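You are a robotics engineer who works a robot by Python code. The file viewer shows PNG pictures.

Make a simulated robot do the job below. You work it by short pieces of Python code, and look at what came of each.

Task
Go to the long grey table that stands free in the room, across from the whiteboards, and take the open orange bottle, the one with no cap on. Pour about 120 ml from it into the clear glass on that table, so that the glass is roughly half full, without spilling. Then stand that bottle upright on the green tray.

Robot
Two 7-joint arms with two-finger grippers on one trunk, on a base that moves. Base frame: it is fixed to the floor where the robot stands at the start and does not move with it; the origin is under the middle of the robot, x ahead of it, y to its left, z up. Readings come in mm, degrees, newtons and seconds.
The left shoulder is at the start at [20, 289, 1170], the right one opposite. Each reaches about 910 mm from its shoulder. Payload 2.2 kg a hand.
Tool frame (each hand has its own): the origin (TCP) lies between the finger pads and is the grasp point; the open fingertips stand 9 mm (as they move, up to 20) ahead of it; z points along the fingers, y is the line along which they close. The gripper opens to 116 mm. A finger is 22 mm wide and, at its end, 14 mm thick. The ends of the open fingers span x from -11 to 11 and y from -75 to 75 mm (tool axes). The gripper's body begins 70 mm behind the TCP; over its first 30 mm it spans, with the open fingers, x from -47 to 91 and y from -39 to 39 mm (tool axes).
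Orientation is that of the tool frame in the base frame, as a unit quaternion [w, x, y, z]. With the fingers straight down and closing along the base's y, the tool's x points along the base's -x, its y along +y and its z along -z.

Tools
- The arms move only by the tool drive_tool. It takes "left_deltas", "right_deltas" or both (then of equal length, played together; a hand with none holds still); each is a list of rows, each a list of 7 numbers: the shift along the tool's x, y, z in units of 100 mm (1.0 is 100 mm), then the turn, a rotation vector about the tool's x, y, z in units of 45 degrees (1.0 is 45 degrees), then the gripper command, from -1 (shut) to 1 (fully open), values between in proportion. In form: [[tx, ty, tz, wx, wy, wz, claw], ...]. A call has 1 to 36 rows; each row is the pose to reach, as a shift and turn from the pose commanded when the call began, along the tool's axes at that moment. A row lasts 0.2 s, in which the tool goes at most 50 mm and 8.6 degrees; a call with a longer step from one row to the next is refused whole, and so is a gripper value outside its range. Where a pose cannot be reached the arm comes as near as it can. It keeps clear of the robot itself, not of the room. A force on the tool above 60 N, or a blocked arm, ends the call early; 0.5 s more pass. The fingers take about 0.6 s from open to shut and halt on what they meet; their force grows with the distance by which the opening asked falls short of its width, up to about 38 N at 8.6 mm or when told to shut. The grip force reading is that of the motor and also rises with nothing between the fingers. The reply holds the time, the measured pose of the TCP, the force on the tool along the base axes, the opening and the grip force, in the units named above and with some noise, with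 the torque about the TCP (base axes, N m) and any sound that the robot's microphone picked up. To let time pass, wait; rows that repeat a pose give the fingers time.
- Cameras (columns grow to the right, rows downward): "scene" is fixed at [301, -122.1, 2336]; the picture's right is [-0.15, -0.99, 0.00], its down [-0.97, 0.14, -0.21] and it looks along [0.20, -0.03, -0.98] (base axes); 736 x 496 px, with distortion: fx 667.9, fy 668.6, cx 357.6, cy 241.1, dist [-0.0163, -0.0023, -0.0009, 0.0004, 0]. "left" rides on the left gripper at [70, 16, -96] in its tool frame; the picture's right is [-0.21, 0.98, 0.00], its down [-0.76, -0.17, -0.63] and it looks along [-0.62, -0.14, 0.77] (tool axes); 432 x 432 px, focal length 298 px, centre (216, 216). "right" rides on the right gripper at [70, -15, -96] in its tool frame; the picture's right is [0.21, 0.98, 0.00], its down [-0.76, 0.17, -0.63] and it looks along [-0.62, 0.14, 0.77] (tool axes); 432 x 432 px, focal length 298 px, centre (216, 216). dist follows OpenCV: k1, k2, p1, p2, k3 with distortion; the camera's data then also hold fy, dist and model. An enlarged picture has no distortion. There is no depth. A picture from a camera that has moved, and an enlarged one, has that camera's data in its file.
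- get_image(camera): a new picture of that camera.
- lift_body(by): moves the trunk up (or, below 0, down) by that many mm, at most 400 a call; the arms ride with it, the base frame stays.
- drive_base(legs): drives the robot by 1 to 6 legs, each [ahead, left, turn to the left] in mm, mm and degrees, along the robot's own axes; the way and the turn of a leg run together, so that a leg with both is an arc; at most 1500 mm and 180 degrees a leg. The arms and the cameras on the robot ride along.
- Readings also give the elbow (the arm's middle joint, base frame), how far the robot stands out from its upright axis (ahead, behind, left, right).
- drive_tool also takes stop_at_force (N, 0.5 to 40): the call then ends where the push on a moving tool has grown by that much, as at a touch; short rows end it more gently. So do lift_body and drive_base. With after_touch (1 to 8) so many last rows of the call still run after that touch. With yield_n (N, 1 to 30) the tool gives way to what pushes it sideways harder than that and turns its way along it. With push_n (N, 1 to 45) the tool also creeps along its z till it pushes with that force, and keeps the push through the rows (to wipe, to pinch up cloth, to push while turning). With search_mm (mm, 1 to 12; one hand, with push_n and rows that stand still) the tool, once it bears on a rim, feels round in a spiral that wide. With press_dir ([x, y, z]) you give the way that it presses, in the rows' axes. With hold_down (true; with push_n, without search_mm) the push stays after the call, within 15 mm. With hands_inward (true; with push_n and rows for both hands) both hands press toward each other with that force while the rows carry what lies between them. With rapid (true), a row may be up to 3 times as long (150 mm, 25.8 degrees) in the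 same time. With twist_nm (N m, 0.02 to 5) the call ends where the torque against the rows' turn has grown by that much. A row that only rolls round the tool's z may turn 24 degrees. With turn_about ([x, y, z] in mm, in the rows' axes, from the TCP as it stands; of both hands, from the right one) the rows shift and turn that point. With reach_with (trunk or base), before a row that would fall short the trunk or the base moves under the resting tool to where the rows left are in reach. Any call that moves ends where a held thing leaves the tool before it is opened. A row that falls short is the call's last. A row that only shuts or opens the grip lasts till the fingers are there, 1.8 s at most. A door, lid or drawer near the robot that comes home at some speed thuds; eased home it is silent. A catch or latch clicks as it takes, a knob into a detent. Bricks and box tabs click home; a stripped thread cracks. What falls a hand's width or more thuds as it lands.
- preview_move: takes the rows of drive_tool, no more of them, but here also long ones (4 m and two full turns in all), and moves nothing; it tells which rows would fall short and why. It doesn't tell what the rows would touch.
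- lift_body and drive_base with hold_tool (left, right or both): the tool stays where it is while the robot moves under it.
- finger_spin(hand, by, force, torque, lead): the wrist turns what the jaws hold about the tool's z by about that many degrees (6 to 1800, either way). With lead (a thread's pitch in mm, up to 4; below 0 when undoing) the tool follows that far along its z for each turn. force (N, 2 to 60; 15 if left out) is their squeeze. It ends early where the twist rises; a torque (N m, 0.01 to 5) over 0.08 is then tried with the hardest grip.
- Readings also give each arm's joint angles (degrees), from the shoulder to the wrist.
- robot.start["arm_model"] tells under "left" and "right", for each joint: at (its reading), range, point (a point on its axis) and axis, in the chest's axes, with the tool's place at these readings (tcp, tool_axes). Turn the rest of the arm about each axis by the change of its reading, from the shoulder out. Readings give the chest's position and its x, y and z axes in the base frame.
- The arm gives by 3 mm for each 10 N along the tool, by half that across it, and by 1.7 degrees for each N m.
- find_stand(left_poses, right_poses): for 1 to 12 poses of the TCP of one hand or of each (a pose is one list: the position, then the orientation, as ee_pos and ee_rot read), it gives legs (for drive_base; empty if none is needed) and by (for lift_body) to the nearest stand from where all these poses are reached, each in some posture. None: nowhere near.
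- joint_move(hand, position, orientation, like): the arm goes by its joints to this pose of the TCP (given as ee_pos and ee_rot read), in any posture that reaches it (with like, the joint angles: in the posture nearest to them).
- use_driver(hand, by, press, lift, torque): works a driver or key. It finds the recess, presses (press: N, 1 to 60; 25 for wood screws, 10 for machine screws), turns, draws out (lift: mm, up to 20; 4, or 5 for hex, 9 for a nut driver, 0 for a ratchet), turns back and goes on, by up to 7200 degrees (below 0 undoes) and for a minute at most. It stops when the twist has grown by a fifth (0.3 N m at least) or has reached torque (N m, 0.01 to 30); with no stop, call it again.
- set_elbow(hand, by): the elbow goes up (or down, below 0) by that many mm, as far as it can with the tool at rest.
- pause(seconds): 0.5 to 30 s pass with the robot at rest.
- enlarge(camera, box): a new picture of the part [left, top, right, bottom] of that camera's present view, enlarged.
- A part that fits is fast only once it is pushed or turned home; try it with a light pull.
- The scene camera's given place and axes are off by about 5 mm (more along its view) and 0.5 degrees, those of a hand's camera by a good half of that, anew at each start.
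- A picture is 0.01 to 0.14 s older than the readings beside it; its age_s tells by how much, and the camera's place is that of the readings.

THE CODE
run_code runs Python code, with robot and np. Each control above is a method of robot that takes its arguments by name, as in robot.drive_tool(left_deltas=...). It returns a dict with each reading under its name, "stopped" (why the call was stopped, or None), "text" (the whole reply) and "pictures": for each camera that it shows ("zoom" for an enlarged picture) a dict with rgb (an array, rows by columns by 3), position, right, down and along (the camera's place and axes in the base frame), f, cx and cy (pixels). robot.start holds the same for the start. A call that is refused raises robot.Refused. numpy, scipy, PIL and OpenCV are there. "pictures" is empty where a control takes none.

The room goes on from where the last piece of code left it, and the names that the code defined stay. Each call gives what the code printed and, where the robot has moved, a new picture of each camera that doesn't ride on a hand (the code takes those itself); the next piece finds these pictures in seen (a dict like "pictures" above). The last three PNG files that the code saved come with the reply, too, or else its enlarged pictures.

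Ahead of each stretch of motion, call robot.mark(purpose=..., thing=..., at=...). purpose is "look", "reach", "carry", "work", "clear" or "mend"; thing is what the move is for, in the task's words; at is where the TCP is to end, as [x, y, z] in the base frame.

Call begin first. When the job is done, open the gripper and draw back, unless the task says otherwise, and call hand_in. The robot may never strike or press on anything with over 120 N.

Request:
begin()

```text
The code runs in /workdir/runs/start0.
time_s: 0.0
left_ee_pos: [471.5, 52.1, 1070.6]
left_ee_rot: [0.0, 0.0, 1.0, 0.0]
left_wrist_force: [0.3, -1.3, -0.2]
left_wrist_torque: [0.03, 0.0, -0.01]
left_finger_gap: 114.3
left_grip_force: 0.1
left_joint angles: [146.2, -5.6, 32.9, 95.7, -17.0, -53.6, 41.0]
left_elbow: [241.7, 235.9, 1453.8]
right_ee_pos: [385.8, -275.3, 1079.4]
right_ee_rot: [-0.001, -0.001, 1.0, 0.001]
right_wrist_force: [-0.4, -0.3, 0.2]
right_wrist_torque: [0.0, 0.03, 0.0]
right_finger_gap: 114.3
right_grip_force: 0.0
right_joint angles: [165.4, 13.2, 10.9, 124.6, -22.0, -45.1, 23.4]
right_elbow: [138.1, -364.5, 1505.7]
trunk travel left (down, up): [-313.0, 177.0]
robot x, y, heading: [1.6, -1.7, -0.3]
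stands out: [529.0, 274.0, 350.0, 432.0]
chest position: [4.6, -1.1, 1168.5]
chest axes: [[1.0, 0.0, -0.0035], [0.0, 1.0, 0.0014], [0.0035, -0.0014, 1.0]]
at 0 s; pictures: scene
```

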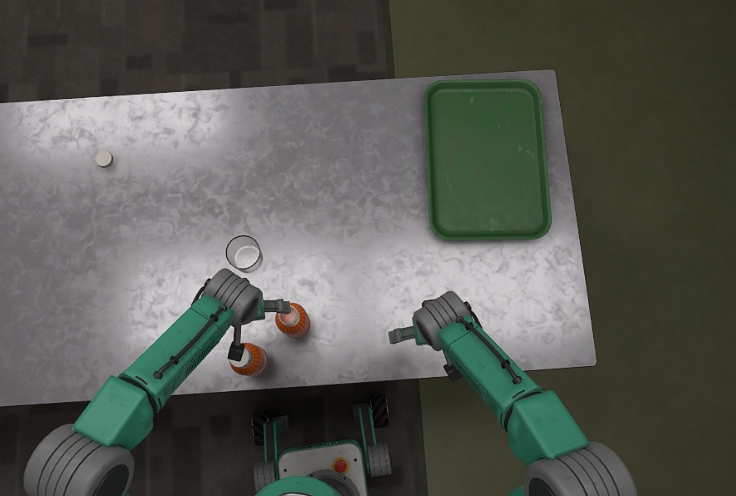

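```python
import cv2, numpy as np
from PIL import Image
print(robot.start.keys())
print(robot.start['arm_model'])
def save(p,name,s=1):
    im=Image.fromarray(np.asarray(p['rgb']).astype(np.uint8))
    if s!=1: im=im.resize((int(im.width*s),int(im.height*s)),Image.LANCZOS)
    im.save(name)
z=robot.enlarge(camera='scene',box=[200,220,360,390]); Z1=z['pictures']['zoom']
print({k:v for k,v in Z1.items() if k!='rgb'},Z1['rgb'].shape)
save(Z1,'z1.png')
L0=robot.get_image(camera='left')['pictures']['left'];R0=robot.get_image(camera='right')['pictures']['right']
save(L0,'l0.png',2);save(R0,'r0.png',2)
print({k:v for k,v in L0.items() if k!='rgb'})
print({k:v for k,v in R0.items() if k!='rgb'})
S0=robot.start['pictures']['scene'];print({k:v for k,v in S0.items() if k!='rgb'})
```

```text
dict_keys(['stopped', 'text', 'time_s', 'left_ee_pos', 'left_ee_rot', 'left_wrist_force', 'left_wrist_torque', 'left_finger_gap', 'left_grip_force', 'left_joint angles', 'left_elbow', 'right_ee_pos', 'right_ee_rot', 'right_wrist_force', 'right_wrist_torque', 'right_finger_gap', 'right_grip_force', 'right_joint angles', 'right_elbow', 'trunk travel left (down, up)', 'robot x, y, heading', 'stands out', 'chest position', 'chest axes', 'pictures', 'arm_model'])
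{'left': {'at': [146.2, -5.6, 32.93, 95.71, -17.0, -53.64, 40.98], 'range': [[-66.0, 170.0], [-23.0, 147.0], [-147.0, 147.0], [2.0, 144.0], [-164.0, 164.0], [-115.0, 115.0], [-172.0, 172.0]], 'point': [[16.0, 217.3, 0.8], [16.0, 290.2, 0.7], [76.1, 279.7, 91.2], [237.4, 238.2, 286.6], [322.4, 176.6, 247.6], [462.1, 55.6, 113.2], [462.5, 55.5, 58.2]], 'axis': [[0.0, -1.0, 0.0014], [-0.8329, 0.0008, 0.5535], [-0.5509, 0.0964, -0.829], [0.4981, 0.835, -0.2339], [-0.6115, 0.5295, 0.588], [-0.6561, -0.7547, -0.0028], [-0.0064, 0.0018, 1.0]], 'slides': [False, False, False, False, False, False, False], 'tcp': [463.4, 55.2, -94.4], 'tool_axes': [[-1.0, 0.0004, -0.0064], [0.0005, 1.0, -0.0018], [0.0064, -0.0018, -1.0]]}, 'right': {'at': [165.42, 13.18, 10.89, 124.61, -21.96, -45.11, 23.39], 'range': [[-66.0, 170.0], [-23.0, 147.0], [-147.0, 147.0], [2.0, 144.0], [-164.0, 164.0], [-115.0, 115.0], [-172.0, 172.0]], 'point': [[16.0, -214.0, 1.4], [16.0, -286.9, 1.5], [42.4, -311.7, 104.5], [134.1, -363.7, 338.6], [227.7, -336.2, 283.8], [377.2, -272.2, 123.3], [377.6, -272.3, 68.3]], 'axis': [[0.0, -1.0, 0.0014], [0.9687, -0.0004, -0.2484], [0.2418, -0.2266, 0.9435], [-0.1274, 0.9565, 0.2624], [0.6544, 0.2798, -0.7025], [0.3969, -0.9179, 0.0041], [0.0059, -0.0019, -1.0]], 'slides': [False, False, False, False, False, False, False], 'tcp': [378.5, -272.6, -84.4], 'tool_axes': [[-1.0, 0.0, -0.0059], [0.0, 1.0, -0.0019], [0.0059, -0.0019, -1.0]]}}
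{'position': array([ 301. , -122.1, 2336. ]), 'right': array([-0.1453, -0.9894,  0.    ]), 'down': array([-0.9681,  0.1422, -0.2061]), 'along': array([ 0.2039, -0.0299, -0.9785]), 'f': 1958.5, 'cx': 596.0, 'cy': 61.7, 'age_s': 0.044} (499, 736, 3)
{'position': array([ 399.6,   67.7, 1166.9]), 'right': array([0.2144, 0.9767, 0.0015]), 'down': array([ 0.7565, -0.1671,  0.6323]), 'along': array([ 0.6178, -0.1345, -0.7748]), 'f': 298.1, 'cx': 216.0, 'cy': 216.0, 'age_s': 0.029}
{'position': array([ 316.1, -290.5, 1177.1]), 'right': array([-0.214 ,  0.9768,  0.0013]), 'down': array([0.7573, 0.1652, 0.6318]), 'along': array([ 0.617 ,  0.1362, -0.775 ]), 'f': 298.1, 'cx': 216.0, 'cy': 216.0, 'age_s': 0.019}
{'position': array([ 301. , -122.1, 2336. ]), 'right': array([-0.1453, -0.9894,  0.    ]), 'down': array([-0.9681,  0.1422, -0.2061]), 'along': array([ 0.2039, -0.0299, -0.9785]), 'f': 667.9, 'cx': 357.6, 'cy': 241.1, 'fy': 668.6, 'dist': array([-0.0163, -0.0023, -0.0009,  0.0004,  0.    ]), 'model': 'radial', 'age_s': 0.044}
at 0 s; pictures: z1.png, l0.png, r0.png
```

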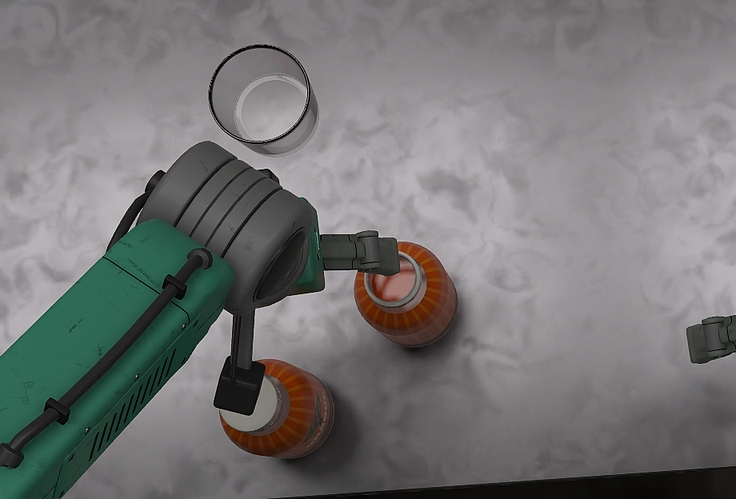

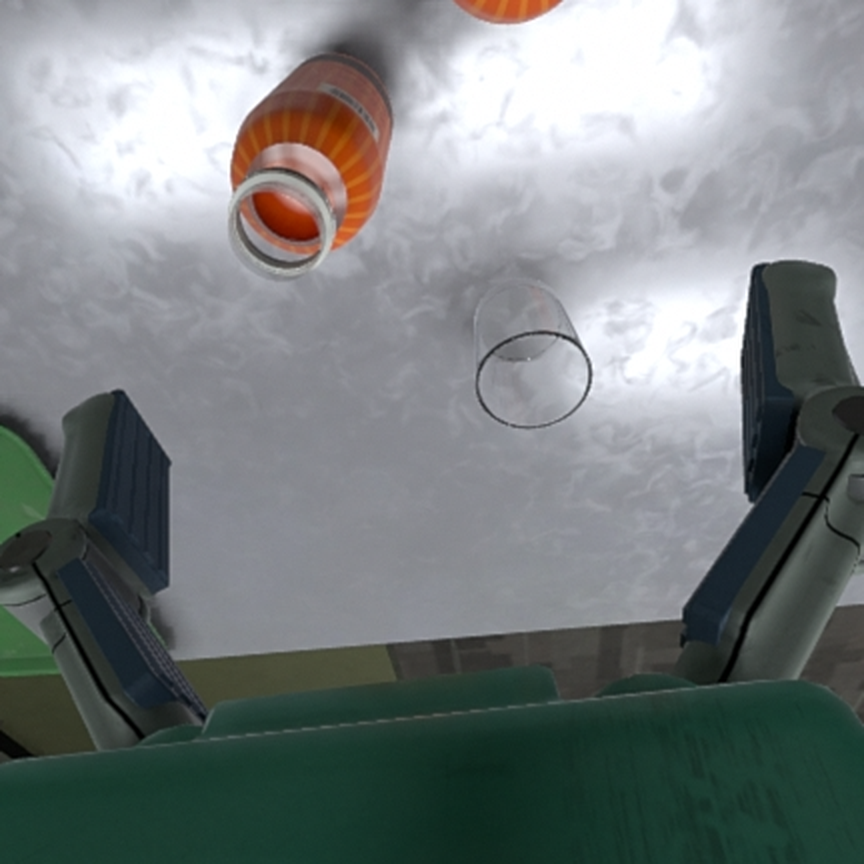

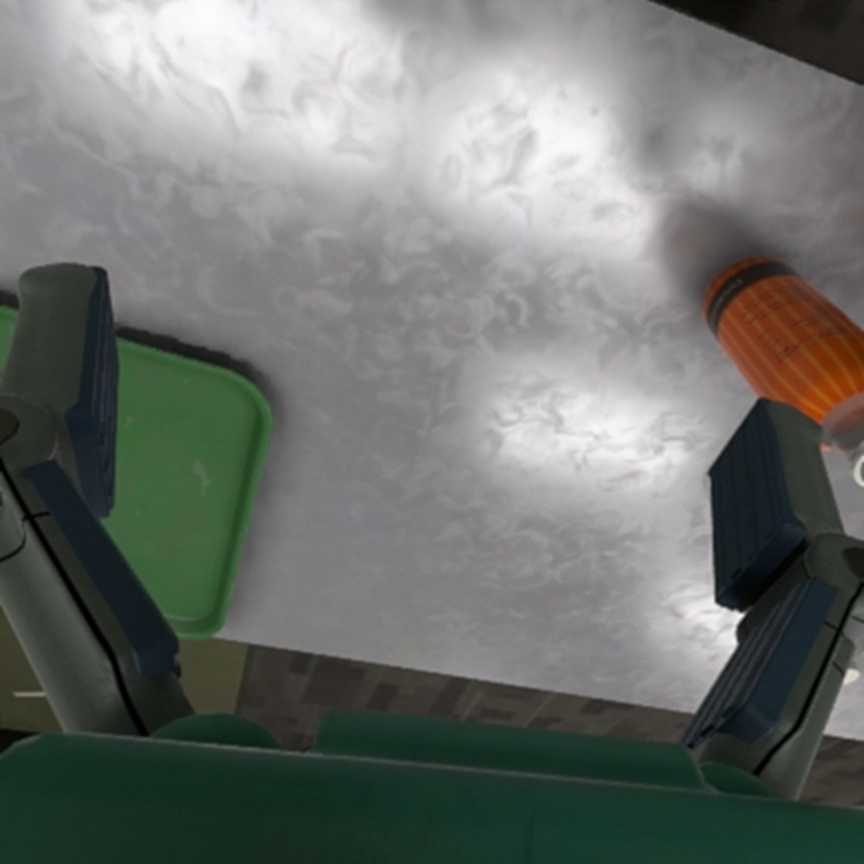

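```python
def zoom(cam,box,name=None):
    p=robot.enlarge(camera=cam,box=box)['pictures']['zoom']
    if name: save(p,name)
    return p
ZLb=zoom('left',[90,10,230,150],'a.png')
ZLg=zoom('left',[220,130,310,220],'b.png')
ZSg=zoom('scene',[213,223,275,283],'c.png')
for p in (ZLb,ZLg,ZSg): print(p['rgb'].shape,p['f'],p['cx'],p['cy'])
```

```text
(432, 432, 3) 919.8 388.8 635.7
(432, 432, 3) 1430.8 -19.2 412.8
(499, 736, 3) 5554.6 1313.3 150.4
at 0 s; pictures: a.png, b.png, c.png
```

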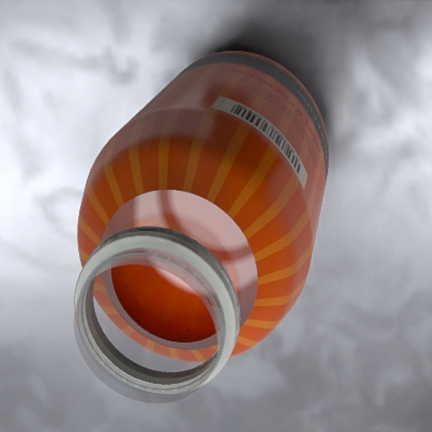

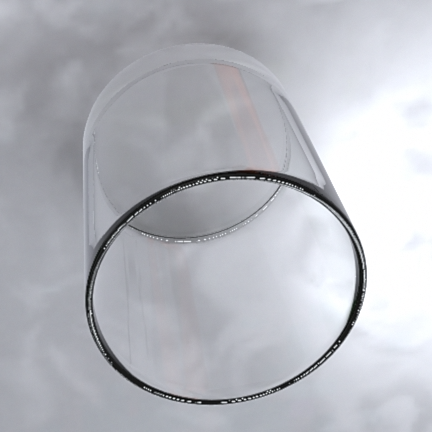

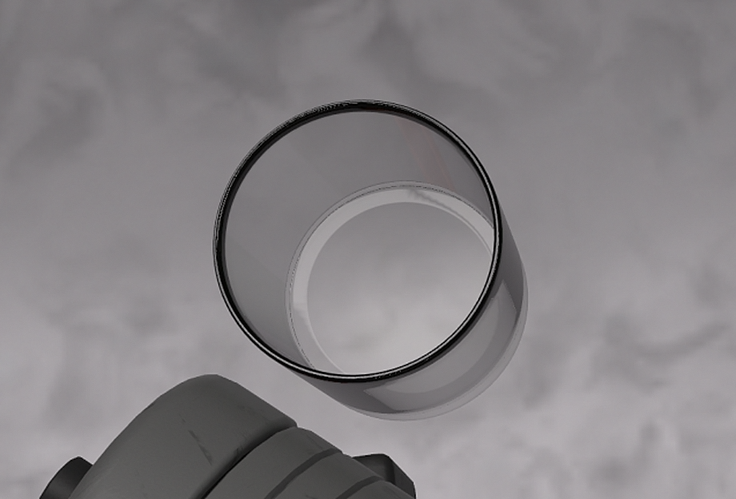

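```python
ZRb=zoom('right',[312,115,432,255],'d.png')
ZSb=zoom('scene',[262,290,324,350],'e.png')
ZSt=zoom('scene',[400,60,600,260],'f.png')
for p in (ZRb,ZSb,ZSt): print(p['rgb'].shape,p['f'],p['cx'],p['cy'])
```

```text
(432, 432, 3) 919.8 -234.5 311.7
(499, 736, 3) 5546.8 904.9 -405.9
(499, 736, 3) 1665.0 12.1 451.7
at 0 s; pictures: d.png, e.png, f.png
```

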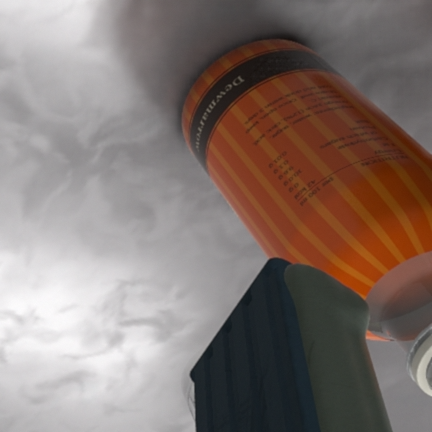

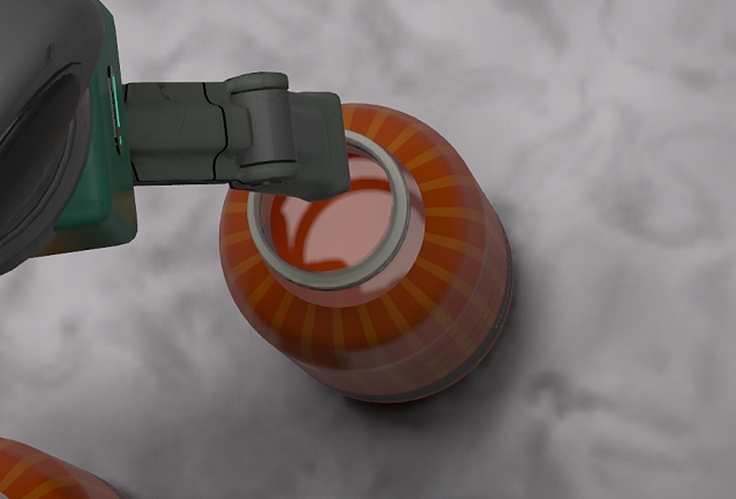

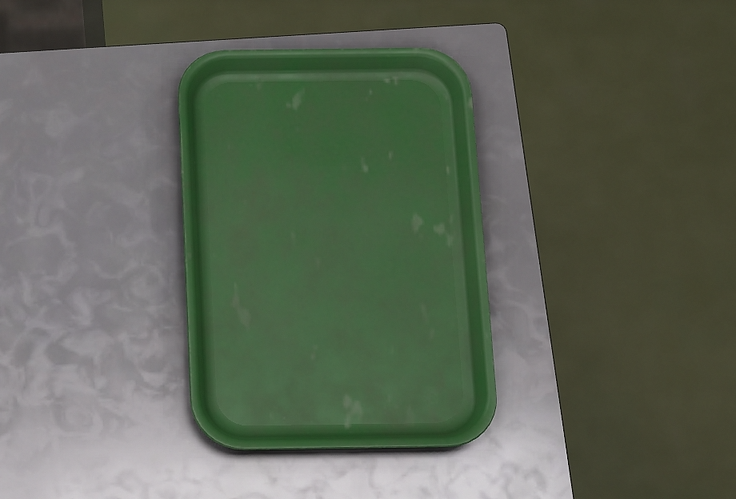

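```python
from scipy.optimize import least_squares
from scipy.spatial.transform import Rotation as Rot
def ray(p,u,v):
    if 'dist' in p:
        K=np.array([[p['f'],0,p['cx']],[0,p['fy'],p['cy']],[0,0,1]])
        x,y=cv2.undistortPoints(np.array([[[u,v]]],float),K,np.array(p['dist']))[0,0]
    else: x=(u-p['cx'])/p['f'];y=(v-p['cy'])/p['f']
    d=np.array(p['right'])*x+np.array(p['down'])*y+np.array(p['along'])
    return np.array(p['position'],float),d/np.linalg.norm(d)
def onz(p,u,v,z):
    o,d=ray(p,u,v);return o+d*(z-o[2])/d[2]
def proj(p,X):
    X=np.atleast_2d(X)-p['position'];a=X@p['along']
    return np.c_[p['cx']+p['f']*(X@p['right'])/a,p['cy']+p.get('fy',p['f'])*(X@p['down'])/a]
def tri(*obs):
    A=np.zeros((3,3));b=np.zeros(3);rs=[ray(*o) for o in obs]
    for o,d in rs:
        M=np.eye(3)-np.outer(d,d);A+=M;b+=M@o
    X=np.linalg.solve(A,b)
    return X,[round(float(np.linalg.norm(np.cross(X-o,d))),1) for o,d in rs]
def circ(p,pts,z):
    P=np.array([onz(p,u,v,z)[:2] for u,v in pts])
    r=least_squares(lambda q:np.linalg.norm(P-q[:2],axis=1)-q[2],[*P.mean(0),30])
    return r.x.round(1),round(float(np.std(r.fun)),2)
gL=[(85,300),(100,250),(150,197),(240,170),(300,180),(345,218),(367,275),(350,335),(290,385),(205,405),(140,387),(100,348)]
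gS=[(213,250),(232,178),(290,120),(365,99),(440,122),(487,172),(503,235),(480,310),(420,365),(345,383),(270,357),(227,305)]
bL=[(75,302),(92,256),(150,233),(205,253),(234,296),(236,330),(215,374),(165,395),(115,378),(85,340)]
bS=[(247,215),(262,258),(300,285),(330,290),(380,268),(405,230),(408,195),(390,153),(355,133)]
for z in range(780,900,15): print('glass',z,circ(ZLg,gL,z),circ(ZSg,gS,z))
for z in range(900,1030,15): print('bottle',z,circ(ZLb,bL,z),circ(ZSb,bS,z))
# tray corner / table edge
print(tri((R0,268/2,400/2),(ZSt,202,436)))
```

```text
glass 780 (array([676.7,  89.5,  45.9]), 0.42) (array([638.9, 103.8,  41.1]), 0.24)
glass 795 (array([666. ,  88.6,  44.1]), 0.41) (array([635.7, 101.7,  40.7]), 0.23)
glass 810 (array([655.2,  87.8,  42.3]), 0.39) (array([632.4,  99.5,  40.3]), 0.23)
glass 825 (array([644.5,  86.9,  40.5]), 0.37) (array([629.1,  97.3,  39.9]), 0.23)
glass 840 (array([633.8,  86.1,  38.8]), 0.36) (array([625.9,  95.1,  39.5]), 0.23)
glass 855 (array([623. ,  85.2,  37. ]), 0.34) (array([622.6,  93. ,  39.1]), 0.22)
glass 870 (array([612.3,  84.4,  35.2]), 0.32) (array([619.4,  90.8,  38.7]), 0.22)
glass 885 (array([601.5,  83.6,  33.4]), 0.31) (array([616.1,  88.6,  38.3]), 0.22)
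bottle 900 (array([480.7, -19. ,  23.6]), 0.53) (array([461.4,   5.3,  20.9]), 0.21)
bottle 915 (array([476.2, -14.1,  22.3]), 0.5) (array([459.7,   3.9,  20.7]), 0.2)
bottle 930 (array([471.6,  -9.3,  21. ]), 0.47) (array([458. ,   2.6,  20.5]), 0.2)
bottle 945 (array([467. ,  -4.4,  19.6]), 0.44) (array([456.4,   1.3,  20.3]), 0.2)
bottle 960 (array([462.5,   0.5,  18.3]), 0.41) (array([ 4.547e+02, -1.000e-01,  2.010e+01]), 0.2)
bottle 975 (array([457.9,   5.4,  17. ]), 0.38) (array([453. ,  -1.4,  19.8]), 0.19)
bottle 990 (array([453.4,  10.2,  15.6]), 0.35) (array([451.3,  -2.7,  19.6]), 0.19)
bottle 1005 (array([448.8,  15.1,  14.3]), 0.32) (array([449.7,  -4.1,  19.4]), 0.19)
bottle 1020 (array([444.2,  20. ,  13. ]), 0.29) (array([448. ,  -5.4,  19.2]), 0.19)
(array([ 609.26520393, -352.00860645,  803.31632598]), [3.7, 3.7])
at 0 s; pictures: none, as the robot has not moved
```

```python
np.set_printoptions(suppress=True,precision=2,linewidth=150)
ZL=zoom('left',[0,0,300,300]);ZR=zoom('right',[110,0,432,322]);ZS=zoom('scene',[150,100,450,380])
def ortho(p,z,x0,x1,y0,y1,res=1.5):
    xs=np.arange(x1,x0,-res);ys=np.arange(y1,y0,-res)
    X,Y=np.meshgrid(xs,ys,indexing='ij')
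    uv=proj(p,np.c_[X.ravel(),Y.ravel(),np.full(X.size,z)]).astype(np.float32)
    return cv2.remap(np.asarray(p['rgb']).astype(np.uint8),uv[:,0].reshape(X.shape),uv[:,1].reshape(X.shape),cv2.INTER_LINEAR)
def hp(im):
    g=im.astype(np.float32).mean(2);return cv2.GaussianBlur(g,(0,0),1.2)-cv2.GaussianBlur(g,(0,0),6)
for z in range(720,781,10):
    a=hp(ortho(ZL,z,560,720,-190,-10));b=hp(ortho(ZR,z,530,750,-220,20));c=hp(ortho(ZS,z,530,750,-220,20))
    out=[]
    for q in (b,c):
        m=cv2.matchTemplate(q,a,cv2.TM_CCOEFF_NORMED);_,mx,_,loc=cv2.minMaxLoc(m)
        out.append((round(mx,2),-(loc[1]-20)*1.5,-(loc[0]-20)*1.5))
    print(z,out)
baseL=[(190,66),(212,54),(235,50),(260,55),(280,65),(300,83),(315,105),(326,140)]
baseR=[(182,120),(185,100),(195,80),(212,62),(230,50),(252,42),(275,39),(300,43)]
gb=[(84,130),(100,90),(140,56),(190,43),(235,50),(270,72)]
for z in range(730,781,10): print(z,circ(ZLb,baseL,z),circ(ZRb,baseR,z),circ(ZLg,gb,z))
Image.fromarray(np.hstack([ortho(p,750,380,850,-300,200) for p in (ZL,ZR,ZS)])).save('o.png')
```

```text
720 [(0.08, -6.0, 15.0), (0.14, 9.0, 15.0)]
730 [(0.08, -10.5, -13.5), (0.17, -19.5, -21.0)]
740 [(0.13, -9.0, 1.5), (0.22, -30.0, 21.0)]
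750 [(0.13, -10.5, -9.0), (0.21, -30.0, 13.5)]
760 [(0.11, 19.5, 18.0), (0.2, -30.0, 4.5)]
770 [(0.15, 18.0, 9.0), (0.22, 4.5, -3.0)]
780 [(0.17, 15.0, 0.0), (0.21, 7.5, -7.5)]
730 (array([471.8, -11.4,  35.7]), 0.11) (array([477.6,   8.3,  35.2]), 0.3) (array([645.7,  86.1,  35.4]), 0.17)
740 (array([470.2,  -9.6,  34.9]), 0.11) (array([474. ,   1.6,  34.4]), 0.29) (array([640.1,  85.7,  34.6]), 0.17)
750 (array([468.5,  -7.8,  34.1]), 0.1) (array([470.3,  -5. ,  33.6]), 0.29) (array([634.5,  85.2,  33.8]), 0.16)
760 (array([466.8,  -6. ,  33.3]), 0.1) (array([466.7, -11.7,  32.8]), 0.28) (array([628.8,  84.8,  33. ]), 0.16)
770 (array([465.2,  -4.1,  32.5]), 0.1) (array([463.1, -18.4,  32. ]), 0.27) (array([623.2,  84.4,  32.2]), 0.16)
780 (array([463.5,  -2.3,  31.6]), 0.1) (array([459.5, -25.1,  31.2]), 0.27) (array([617.6,  84. ,  31.4]), 0.15)
at 0 s; pictures: o.png
```

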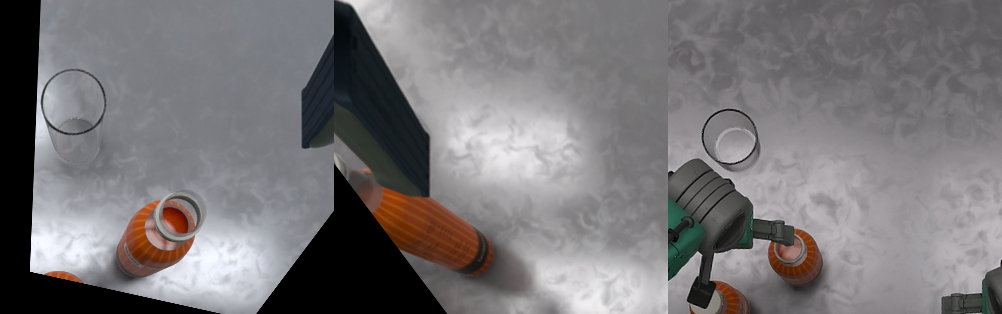

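```python
off=np.array([12.2,-9.5,0])
def cor(p):
    q=dict(p);q['position']=np.array(p['position'])+off;return q
gi=[(95,150),(115,95),(185,61),(250,75),(288,140),(270,203),(190,241),(125,220)]
giS=[(287,300),(305,240),(350,197),(405,182),(460,196),(490,218),(295,345)]
for z in range(742,765,4): print(z,circ(ZLg,gi,z),circ(cor(ZSg),giS,z))
lab=[(104,235),(125,203),(170,189),(215,203),(247,240),(258,280),(248,318)]
labS=[(425,215),(415,260),(385,295),(340,308),(295,297),(410,172)]
for z in range(890,925,5): print('label top',z,circ(ZLb,lab,z),circ(cor(ZSb),labS,z))
liq=[(112,275),(125,310),(150,333),(185,343),(210,339)]
for z in range(870,925,5): print('inner',z,circ(ZLb,liq,z))
B=np.array([469.5,-7.]);G=np.array([639.5,86.3])
def draw(p,c,prof,s=2,col=(0,255,0)):
    im=cv2.resize(np.asarray(p['rgb']).astype(np.uint8),None,fx=s,fy=s,interpolation=cv2.INTER_CUBIC)
    t=np.linspace(0,2*np.pi,90)
    for z,r in prof:
        uv=proj(p,np.c_[c[0]+r*np.cos(t),c[1]+r*np.sin(t),np.full(90,z)])*s
        for u,v in uv: cv2.circle(im,(int(round(u)),int(round(v))),1,col,-1)
    return im
prof=[(750,34),(800,34),(860,34),(875,34),(905,23),(937,20.3)]
Image.fromarray(np.hstack([draw(ZLb,B,prof),draw(ZRb,B,prof)])).save('a.png')
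Image.fromarray(draw(cor(ZSb),B,prof,1.5)).save('b.png')
for uv in [(180,50),(468,48),(500,445),(192,450)]: print('tray',onz(cor(ZSt),*uv,765))
print('capped',onz(cor(Z1),251,404,940),onz(cor(Z1),268,409,875))
for uv in [(0,405),(596,365),(555,69),(0,103)]: print('table',onz(cor(S0),*uv,743))
print('table edge R',onz(R0,325,0,743),onz(R0,431,43,743),onz(R0,125,322,743),onz(R0,345,356,743),'L',onz(L0,85,330,743),onz(L0,340,310,743))
print('tray R',onz(R0,135,210,765),onz(R0,113,310,765),onz(R0,65,170,765))
```

```text
742 (array([644.7,  86.5,  33.4]), 0.9) (array([640.7,  88.6,  34. ]), 0.14)
746 (array([642.4,  86.3,  33. ]), 0.89) (array([639.9,  88.1,  33.9]), 0.14)
750 (array([640.1,  86.1,  32.7]), 0.88) (array([639.1,  87.5,  33.8]), 0.14)
754 (array([637.8,  85.9,  32.4]), 0.87) (array([638.2,  87. ,  33.7]), 0.14)
758 (array([635.5,  85.8,  32.1]), 0.86) (array([637.4,  86.4,  33.7]), 0.14)
762 (array([633.2,  85.6,  31.8]), 0.85) (array([636.6,  85.9,  33.6]), 0.14)
label top 890 (array([472.8, -10.9,  22.9]), 0.11) (array([470.7,  -5.9,  22.3]), 0.1)
label top 895 (array([471.5,  -9.5,  22.5]), 0.11) (array([470.2,  -6.3,  22.3]), 0.1)
label top 900 (array([470.2,  -8.1,  22.1]), 0.11) (array([469.6,  -6.8,  22.2]), 0.1)
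label top 905 (array([468.9,  -6.6,  21.7]), 0.11) (array([469.1,  -7.2,  22.1]), 0.1)
label top 910 (array([467.6,  -5.2,  21.3]), 0.11) (array([468.5,  -7.6,  22. ]), 0.1)
label top 915 (array([466.2,  -3.8,  20.8]), 0.1) (array([468. ,  -8.1,  22. ]), 0.1)
label top 920 (array([464.9,  -2.4,  20.4]), 0.1) (array([467.4,  -8.5,  21.9]), 0.1)
inner 870 (array([480. , -18. ,  20.6]), 0.09)
inner 875 (array([478.6, -16.5,  20.2]), 0.09)
inner 880 (array([477.3, -15.1,  19.9]), 0.09)
inner 885 (array([475.9, -13.6,  19.5]), 0.08)
inner 890 (array([474.6, -12.2,  19.2]), 0.08)
inner 895 (array([473.2, -10.7,  18.8]), 0.08)
inner 900 (array([471.9,  -9.3,  18.5]), 0.08)
inner 905 (array([470.5,  -7.9,  18.1]), 0.08)
inner 910 (array([469.2,  -6.4,  17.8]), 0.08)
inner 915 (array([467.8,  -5. ,  17.4]), 0.08)
inner 920 (array([466.4,  -3.5,  17.1]), 0.07)
tray [1028.38 -408.97  765.  ]
tray [ 988.01 -698.88  765.  ]
tray [ 578.69 -646.44  765.  ]
tray [ 617.01 -351.52  765.  ]
capped [396.17 101.28 940.  ] [394.61 100.16 875.  ]
table [379.71 702.16 743.  ]
table [ 269.12 -691.71  743.  ]
table [1019.7  -750.39  743.  ]
table [1135.43  674.53  743.  ]
table edge R [ 312.58 -158.87  743.  ] [324.91  -7.06 743.  ] [1066.17 -371.88  743.  ] [1115.8   287.87  743.  ] L [1045.3  -430.84  743.  ] [1096.91  229.27  743.  ]
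tray R [ 661.18 -359.81  765.  ] [ 981.03 -397.21  765.  ] [ 603.31 -471.77  765.  ]
at 0 s; pictures: a.png, b.png
```

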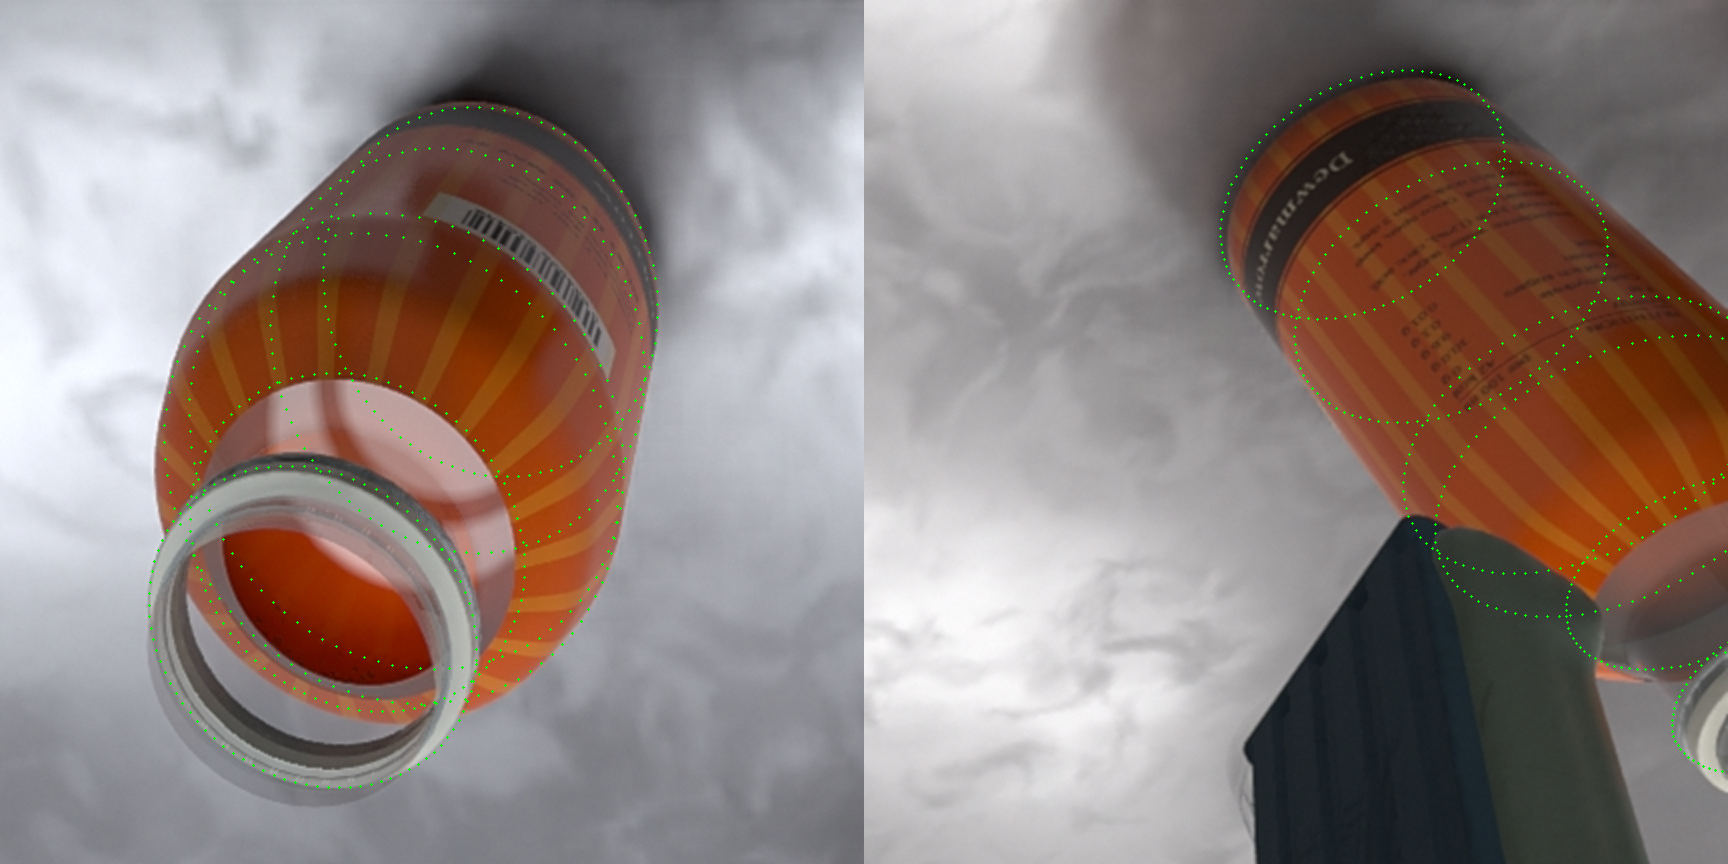

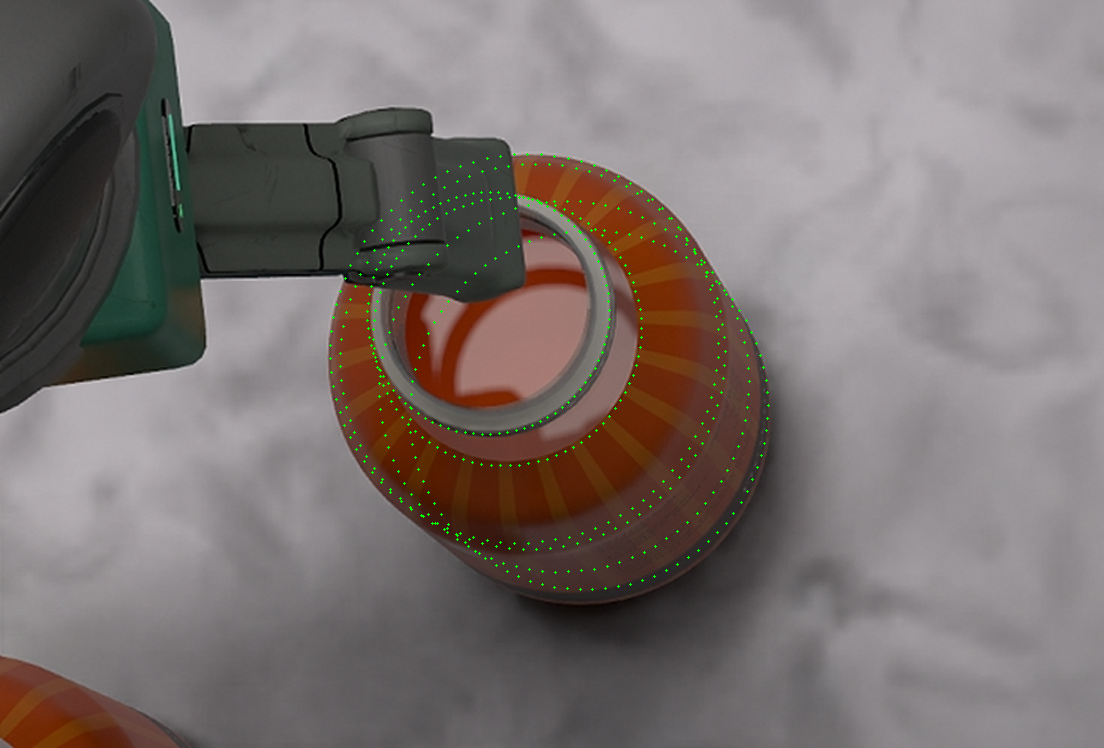

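```python
AM=robot.start['arm_model']['right']
ST=robot.start
def fk(q,st=None,full=False):
    st=st or ST
    R=np.eye(3);t=np.zeros(3);pts=[]
    for i in range(7):
        a=np.array(AM['axis'][i]);a=a/np.linalg.norm(a);p=np.array(AM['point'][i])
        pts.append(R@p+t)
        Ri=Rot.from_rotvec(a*np.radians(q[i]-AM['at'][i])).as_matrix()
        t=R@(p-Ri@p)+t;R=R@Ri
    C=np.array(st['chest axes']).T;c=np.array(st['chest position'])
    P=C@(R@np.array(AM['tcp'])+t)+c;RR=C@R@np.array(AM['tool_axes']).T
    if full: return P,RR,np.array(pts)@C.T+c
    return P,RR
rg=np.array(AM['range'])
def ik(P,R,q0,w=0.02):
    q0=np.clip(np.array(q0,float),rg[:,0]+1.1,rg[:,1]-1.1)
    def f(q):
        p,r=fk(q);return np.r_[p-P,300*Rot.from_matrix(r@R.T).as_rotvec(),w*(q-q0)]
    s=least_squares(f,q0,bounds=(rg[:,0]+1,rg[:,1]-1));return s.x,np.linalg.norm(s.fun[:6])
def side(yaw,pitch,camup):
    y,p=np.radians([yaw,pitch]);z=np.array([np.cos(y)*np.cos(p),np.sin(y)*np.cos(p),-np.sin(p)])
    x=np.array([np.cos(y)*np.sin(p),np.sin(y)*np.sin(p),np.cos(p)])*(1 if camup else -1)
    return np.c_[x,np.cross(z,x),z]
def q2R(q): return Rot.from_quat([q[1],q[2],q[3],q[0]]).as_matrix()
def R2q(R):
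    q=Rot.from_matrix(R).as_quat();return [q[3],q[0],q[1],q[2]]
def slerp(Ra,Rb,s): return Ra@Rot.from_rotvec(s*Rot.from_matrix(Ra.T@Rb).as_rotvec()).as_matrix()
P0=np.array(ST['right_ee_pos']);Rr0=q2R(ST['right_ee_rot'])
print(fk(AM['at'],full=True))
def track(way,q,verbose=True):
    for (Pa,Ra),(Pb,Rb) in zip(way[:-1],way[1:]):
        em=0
        for s in np.linspace(0,1,9)[1:]:
            q,e=ik(Pa+(Pb-Pa)*s,slerp(Ra,Rb,s),q);em=max(e,em)
        pts=fk(q,full=True)[2]
        if verbose: print(Pb.round(),q.round(),round(em,1),'elbow',pts[3].round(),'wrist',pts[5].round())
    return q
def pourpose(yaw,pitch,camup,tilt,lip,h=100):
    R=side(yaw,pitch,camup);a=np.array([np.cos(np.radians(yaw)),np.sin(np.radians(yaw)),0]);d=np.array([-a[1],a[0],0])
    T=Rot.from_rotvec(-a*np.radians(tilt)).as_matrix()
    return lip-T@(d*19+np.array([0,0,h])),T@R
for camup,pitch in ((False,20),(True,15)):
    print(camup)
    Rg=side(45,pitch,camup);Pg=np.r_[B,840]
    way=[(P0,Rr0),(Pg-Rg[:,2]*90,Rg),(Pg,Rg),pourpose(20,pitch,camup,20,np.r_[G+[15,-40],950]),pourpose(20,pitch,camup,85,np.r_[G,850]),pourpose(20,pitch,camup,0,np.r_[G+[30,-100],980]),(np.array([700,-470,845]),side(-15,pitch,camup))]
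    track(way,AM['at'])
```

```text
(array([ 382.8 , -273.58, 1082.39]), array([[-1., -0.,  0.],
       [ 0.,  1., -0.],
       [-0., -0., -1.]]), array([[  20.6 , -215.1 , 1169.54],
       [  20.61, -288.  , 1169.54],
       [  47.37, -312.95, 1272.42],
       [ 139.89, -365.27, 1506.12],
       [ 233.29, -337.7 , 1451.03],
       [ 382.23, -273.47, 1290.1 ],
       [ 382.44, -273.5 , 1235.1 ]]))
False
[410. -67. 871.] [112. -19.   6. 131. -24.  89.  -7.] 4.5 elbow [ 351. -168. 1267.] wrist [ 272. -205.  942.]
[470.  -7. 840.] [109. -22.   9. 115. -20.  77.  -5.] 0.0 elbow [ 349. -148. 1248.] wrist [ 331. -145.  911.]
[672.  -3. 863.] [105. -22.  13.  81.  17.  51. -35.] 0.0 elbow [ 352. -145. 1225.] wrist [481. -46. 929.]
[674.  -9. 860.] [  93.  -22.   17.   71.   23.   74. -108.] 0.0 elbow [ 356. -143. 1155.] wrist [467.  -9. 866.]
[676. -32. 880.] [ 94.  10.  46.  86.  -2.  49. -51.] 0.0 elbow [ 384. -327. 1174.] wrist [493. -98. 951.]
[ 700 -470  845] [ 94.  42.  37.  82.  -6.  48. -41.] 0.0 elbow [ 305. -517. 1164.] wrist [ 511. -419.  916.]
True
[408. -68. 863.] [ 48.  48.  85. 129. -32.  40.  86.] 0.0 elbow [ 219. -536.  990.] wrist [ 266. -210.  917.]
[470.  -7. 840.] [ 51.  35.  86. 114. -28.  38.  86.] 0.0 elbow [ 265. -472.  970.] wrist [ 328. -149.  894.]
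[672.  -3. 863.] [ 62.  14.  88.  81. -17.  53.  75.] 0.0 elbow [ 339. -349. 1001.] wrist [477. -54. 913.]
[674.  -9. 860.] [ 70.   6.  66.  73. -22.  71.  35.] 0.0 elbow [ 360. -298. 1035.] wrist [467. -27. 865.]
[676. -32. 880.] [ 59.  21.  96.  86. -15.  45.  86.] 0.0 elbow [ 324. -389.  993.] wrist [ 487. -100.  934.]
[ 700 -470  845] [ 51.  51. 105.  82. -19.  44. 102.] 0.0 elbow [ 222. -553. 1019.] wrist [ 506. -418.  899.]
at 0 s; pictures: none, as the robot has not moved
```

```python
CMD=[P0.copy(),Rr0.copy()]
def rows(poses,g):
    P,R=CMD;g=np.broadcast_to(g,len(poses))
    return [[*map(float,R.T@(p-P)/100),*map(float,np.degrees(Rot.from_matrix(R.T@r).as_rotvec())/45),float(c)] for (p,r),c in zip(poses,g)]
def steps(poses):
    a=[tuple(CMD)]+list(poses)
    return max(np.linalg.norm(x[0]-y[0]) for x,y in zip(a,a[1:])),max(np.degrees(Rot.from_matrix(x[1].T@y[1]).magnitude()) for x,y in zip(a,a[1:]))
def rep(r):
    print(r['stopped'],{k:v for k,v in r.items() if k.startswith('right') or k in('time_s','chest position','left_ee_pos') or 'sound' in k or 'mean' in k})
def go(poses,g,**kw):
    global LAST
    r=robot.drive_tool(right_deltas=rows(poses,g),**kw);LAST=r
    if r['stopped'] is None: CMD[0],CMD[1]=poses[-1][0].copy(),poses[-1][1].copy()
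    else: CMD[0],CMD[1]=np.array(r['right_ee_pos']),q2R(r['right_ee_rot'])
    rep(r);return r
def ease(s): return s*s*(3-2*s)
def bez(pts,s):
    pts=[np.array(p,float) for p in pts]
    while len(pts)>1: pts=[a+(b-a)*s for a,b in zip(pts,pts[1:])]
    return pts[0]
YAW,PIT=35,25
Rg=side(YAW,PIT,False);A=np.array([np.cos(np.radians(YAW)),np.sin(np.radians(YAW)),0])
Pg=np.r_[B,835]+3*A
Ppre=Pg-Rg[:,2]*75
N=17
app=[(bez([P0,P0+[-10,70,-70],Ppre-Rg[:,2]*90,Ppre],ease(s)),slerp(Rr0,Rg,ease(min(1,s*1.08)))) for s in np.arange(1,N+1)/N]
print(steps(app))
C2=np.array([395,100.5])
tp=np.array([[x,y,z] for x in(-11,11) for y in(-75,-58,58,75) for z in(9,-30)]+[[x,y,z] for x in(-47,91) for y in(-39,39) for z in(-70,-100)])
for p,r in app[6:]:
    W=p+tp@r.T;print(p.round(),round(np.linalg.norm(W[:,:2]-B,axis=1).min()-35),round(np.linalg.norm(W[:,:2]-C2,axis=1).min()-35),round(W[:,2].min()))
later=[(Pg,Rg),(Pg+[0,0,40],Rg),pourpose(30,PIT,False,20,np.r_[G+[20,-35],950]),pourpose(30,PIT,False,60,np.r_[G,875]),pourpose(30,PIT,False,90,np.r_[G,850]),pourpose(30,PIT,False,0,np.r_[G+[50,-100],980]),(np.array([720,-490,880]),side(-10,PIT,False)),(np.array([720,-490,838]),side(-10,PIT,False))]
print(robot.preview_move(right_deltas=rows(app+later,1))['text'])
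track([(P0,Rr0)]+app[3::4]+later,AM['at']);
```

```text
(np.float64(31.153375192673998), np.float64(6.924360378499471))
[ 374. -185.  993.] 109 176 973
[ 372. -163.  972.] 99 155 951
[ 373. -140.  951.] 90 135 930
[ 375. -118.  931.] 83 115 911
[379. -98. 913.] 75 97 884
[386. -81. 898.] 68 81 860
[393. -68. 886.] 61 67 842
[402. -57. 877.] 55 57 828
[409. -50. 871.] 49 49 819
[414. -46. 868.] 45 44 815
[416. -44. 867.] 43 42 814
right hand would fall short: row 7, 8, 9, 10, 11, 12, 13, 14, 15 (row 7: joint 4 at its end (1 is at the shoulder); short by 5.0 mm and 1.0 degrees; another posture of the arm reaches the last pose; with reach_with the robot looks for a place from which the rows are in reach)
[ 381. -244. 1048.] [165.  11.  12. 133. -26. -25.  25.] 0.0 elbow [ 145. -349. 1508.] wrist [ 345. -257. 1252.]
[ 372. -163.  972.] [156. -22.   9. 143. -37.  30.  45.] 19.4 elbow [ 187. -147. 1462.] wrist [ 290. -207. 1147.]
[386. -81. 898.] [126. -22.  16. 141.  -4.  74.   1.] 21.5 elbow [ 307. -143. 1344.] wrist [ 240. -173. 1015.]
[414. -46. 868.] [115. -22.  15. 131.  -6.  82.  -7.] 0.0 elbow [ 336. -144. 1284.] wrist [ 260. -154.  956.]
[472.  -5. 835.] [110. -22.  15. 116.  -6.  71.  -8.] 0.0 elbow [ 345. -144. 1258.] wrist [ 318. -113.  923.]
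[472.  -5. 875.] [117. -21.  18. 121.  -5.  69.  -8.] 0.0 elbow [ 333. -149. 1298.] wrist [ 318. -113.  963.]
[686.   6. 863.] [106. -22.   9.  78.   6.  41. -28.] 0.0 elbow [ 352. -147. 1232.] wrist [507. -62. 945.]
[688.   3. 841.] [ 96. -22.  14.  71.  20.  58. -82.] 0.0 elbow [ 357. -145. 1173.] wrist [486. -25. 885.]
[690.  -0. 869.] [  93.  -22.   14.   69.   18.   71. -110.] 0.0 elbow [ 356. -144. 1155.] wrist [483. -18. 869.]
[699. -30. 880.] [ 93.  13.  51.  80.  -4.  30. -58.] 0.0 elbow [ 381. -349. 1166.] wrist [ 536. -124.  968.]
[ 720 -490  880] [ 97.  47.  43.  80.  -2.  33. -54.] 0.0 elbow [ 284. -541. 1178.] wrist [ 535. -457.  968.]
[ 720 -490  838] [ 90.  46.  46.  75.  -7.  33. -49.] 0.0 elbow [ 292. -532. 1147.] wrist [ 535. -457.  926.]
at 0 s; pictures: scene
```

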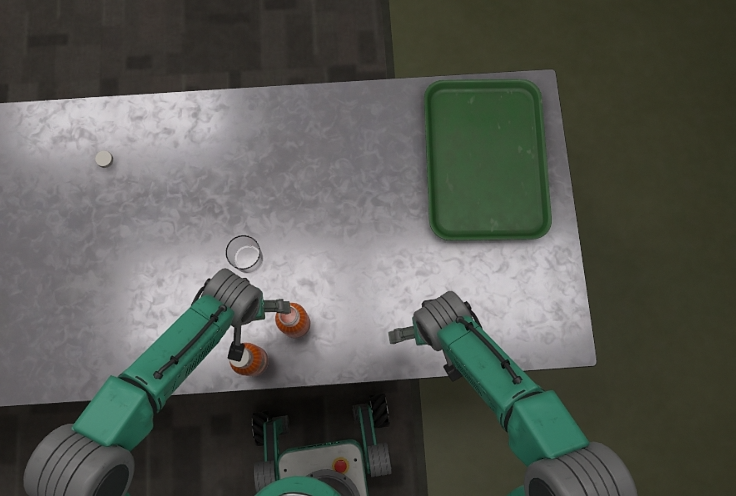

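```python
N=17
app=[(bez([P0,P0+[45,50,-100],Ppre+[0,-35,25],Ppre],ease(s)),slerp(Rr0,Rg,ease(s)**1.25)) for s in np.arange(1,N+1)/N]
print(steps(app))
for p,r in app:
    W=p+tp@r.T;print(p.round(),round(np.linalg.norm(W[:,:2]-B,axis=1).min()-35),round(np.linalg.norm(W[:,:2]-C2,axis=1).min()-35),round(W[:,2].min()),round(np.linalg.norm(p-208*r[:,2]-[20,-288,1170])))
print(robot.preview_move(right_deltas=rows(app+later,1))['text'])
```

```text
(np.float64(32.44517371445133), np.float64(6.934822134974109))
[ 387. -274. 1076.] 170 264 1067 384
[ 391. -269. 1068.] 164 260 1058 383
[ 396. -261. 1055.] 155 251 1044 378
[ 401. -249. 1038.] 142 239 1026 372
[ 407. -233. 1019.] 126 223 1005 362
[ 412. -214.  998.] 106 204 982 351
[ 415. -191.  976.] 86 181 959 340
[ 417. -167.  955.] 65 157 936 331
[ 418. -142.  935.] 48 132 915 324
[ 418. -118.  917.] 38 109 897 321
[418. -97. 902.] 34 88 882 322
[418. -79. 890.] 32 71 865 326
[417. -65. 881.] 34 59 846 332
[417. -55. 874.] 37 50 832 339
[416. -49. 870.] 40 45 822 345
[416. -45. 867.] 42 43 816 350
[416. -44. 867.] 43 42 814 351
every row is in reach
at 0 s; pictures: scene
```

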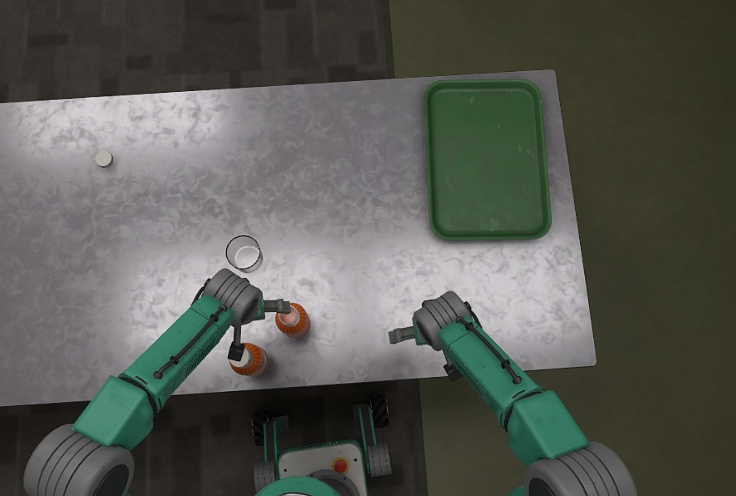

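```python
robot.mark(purpose='reach',thing='open orange bottle',at=list(map(float,Pg)))
r=go(app,np.linspace(1,0.75,N))
print(r['text'])
print(Ppre,np.degrees(Rot.from_matrix(q2R(r['right_ee_rot'])@Rg.T).as_rotvec()))
R1=robot.get_image(camera='right')['pictures']['right']
prof=[(750,34.5),(835,34.5),(878,34.5),(904,22),(937,20)]
Image.fromarray(draw(R1,B,prof)).save('a.png')
L1=robot.get_image(camera='left')['pictures']['left'];save(L1,'b.png',2)
```

```text
None {'time_s': 5.1, 'left_ee_pos': [471.4, 53.3, 1069.5], 'right_ee_pos': [417.6, -44.0, 869.0], 'right_ee_rot': [0.513, -0.254, 0.804, 0.161], 'right_wrist_force': [0.4, 0.1, 0.0], 'right_wrist_torque': [0.03, 0.01, -0.02], 'right_finger_gap': 99.6, 'right_grip_force': 0.0, 'right_joint angles': [111.5, -9.9, 21.3, 131.3, -8.6, 80.2, -21.1], 'right_elbow': [364.5, -215.7, 1276.1], "right joints allow a turn about the tool's z of": [350.0, -20.0], 'chest position': [4.8, -0.2, 1168.7]}
time_s: 5.1
left_ee_pos: [471.4, 53.3, 1069.5]
left_ee_rot: [-0.001, 0.0, 1.0, 0.0]
left_wrist_force: [0.3, 0.2, 0.0]
left_wrist_torque: [0.01, -0.01, -0.01]
left_finger_gap: 114.3
left_grip_force: 0.0
left_joint angles: [146.3, -5.7, 33.0, 95.7, -17.0, -53.8, 41.0]
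left_elbow: [241.7, 235.9, 1453.8]
right_ee_pos: [417.6, -44.0, 869.0]
right_ee_rot: [0.513, -0.254, 0.804, 0.161]
right_wrist_force: [0.4, 0.1, 0.0]
right_wrist_torque: [0.03, 0.01, -0.02]
right_finger_gap: 99.6
right_grip_force: 0.0
right_joint angles: [111.5, -9.9, 21.3, 131.3, -8.6, 80.2, -21.1]
right_elbow: [364.5, -215.7, 1276.1]
right joints allow a turn about the tool's z of: [350.0, -20.0]
trunk travel left (down, up): [-313.0, 177.0]
robot x, y, heading: [1.6, -1.7, -0.3]
stands out: [529.0, 274.0, 351.0, 355.0]
chest position: [4.8, -0.2, 1168.7]
chest axes: [[1.0, 0.0, -0.0039], [0.0, 1.0, 0.0002], [0.0039, -0.0002, 1.0]]
[416.28 -44.27 866.7 ] [-0.05 -0.1   0.  ]
at 5 s; pictures: scene, a.png, b.png
```

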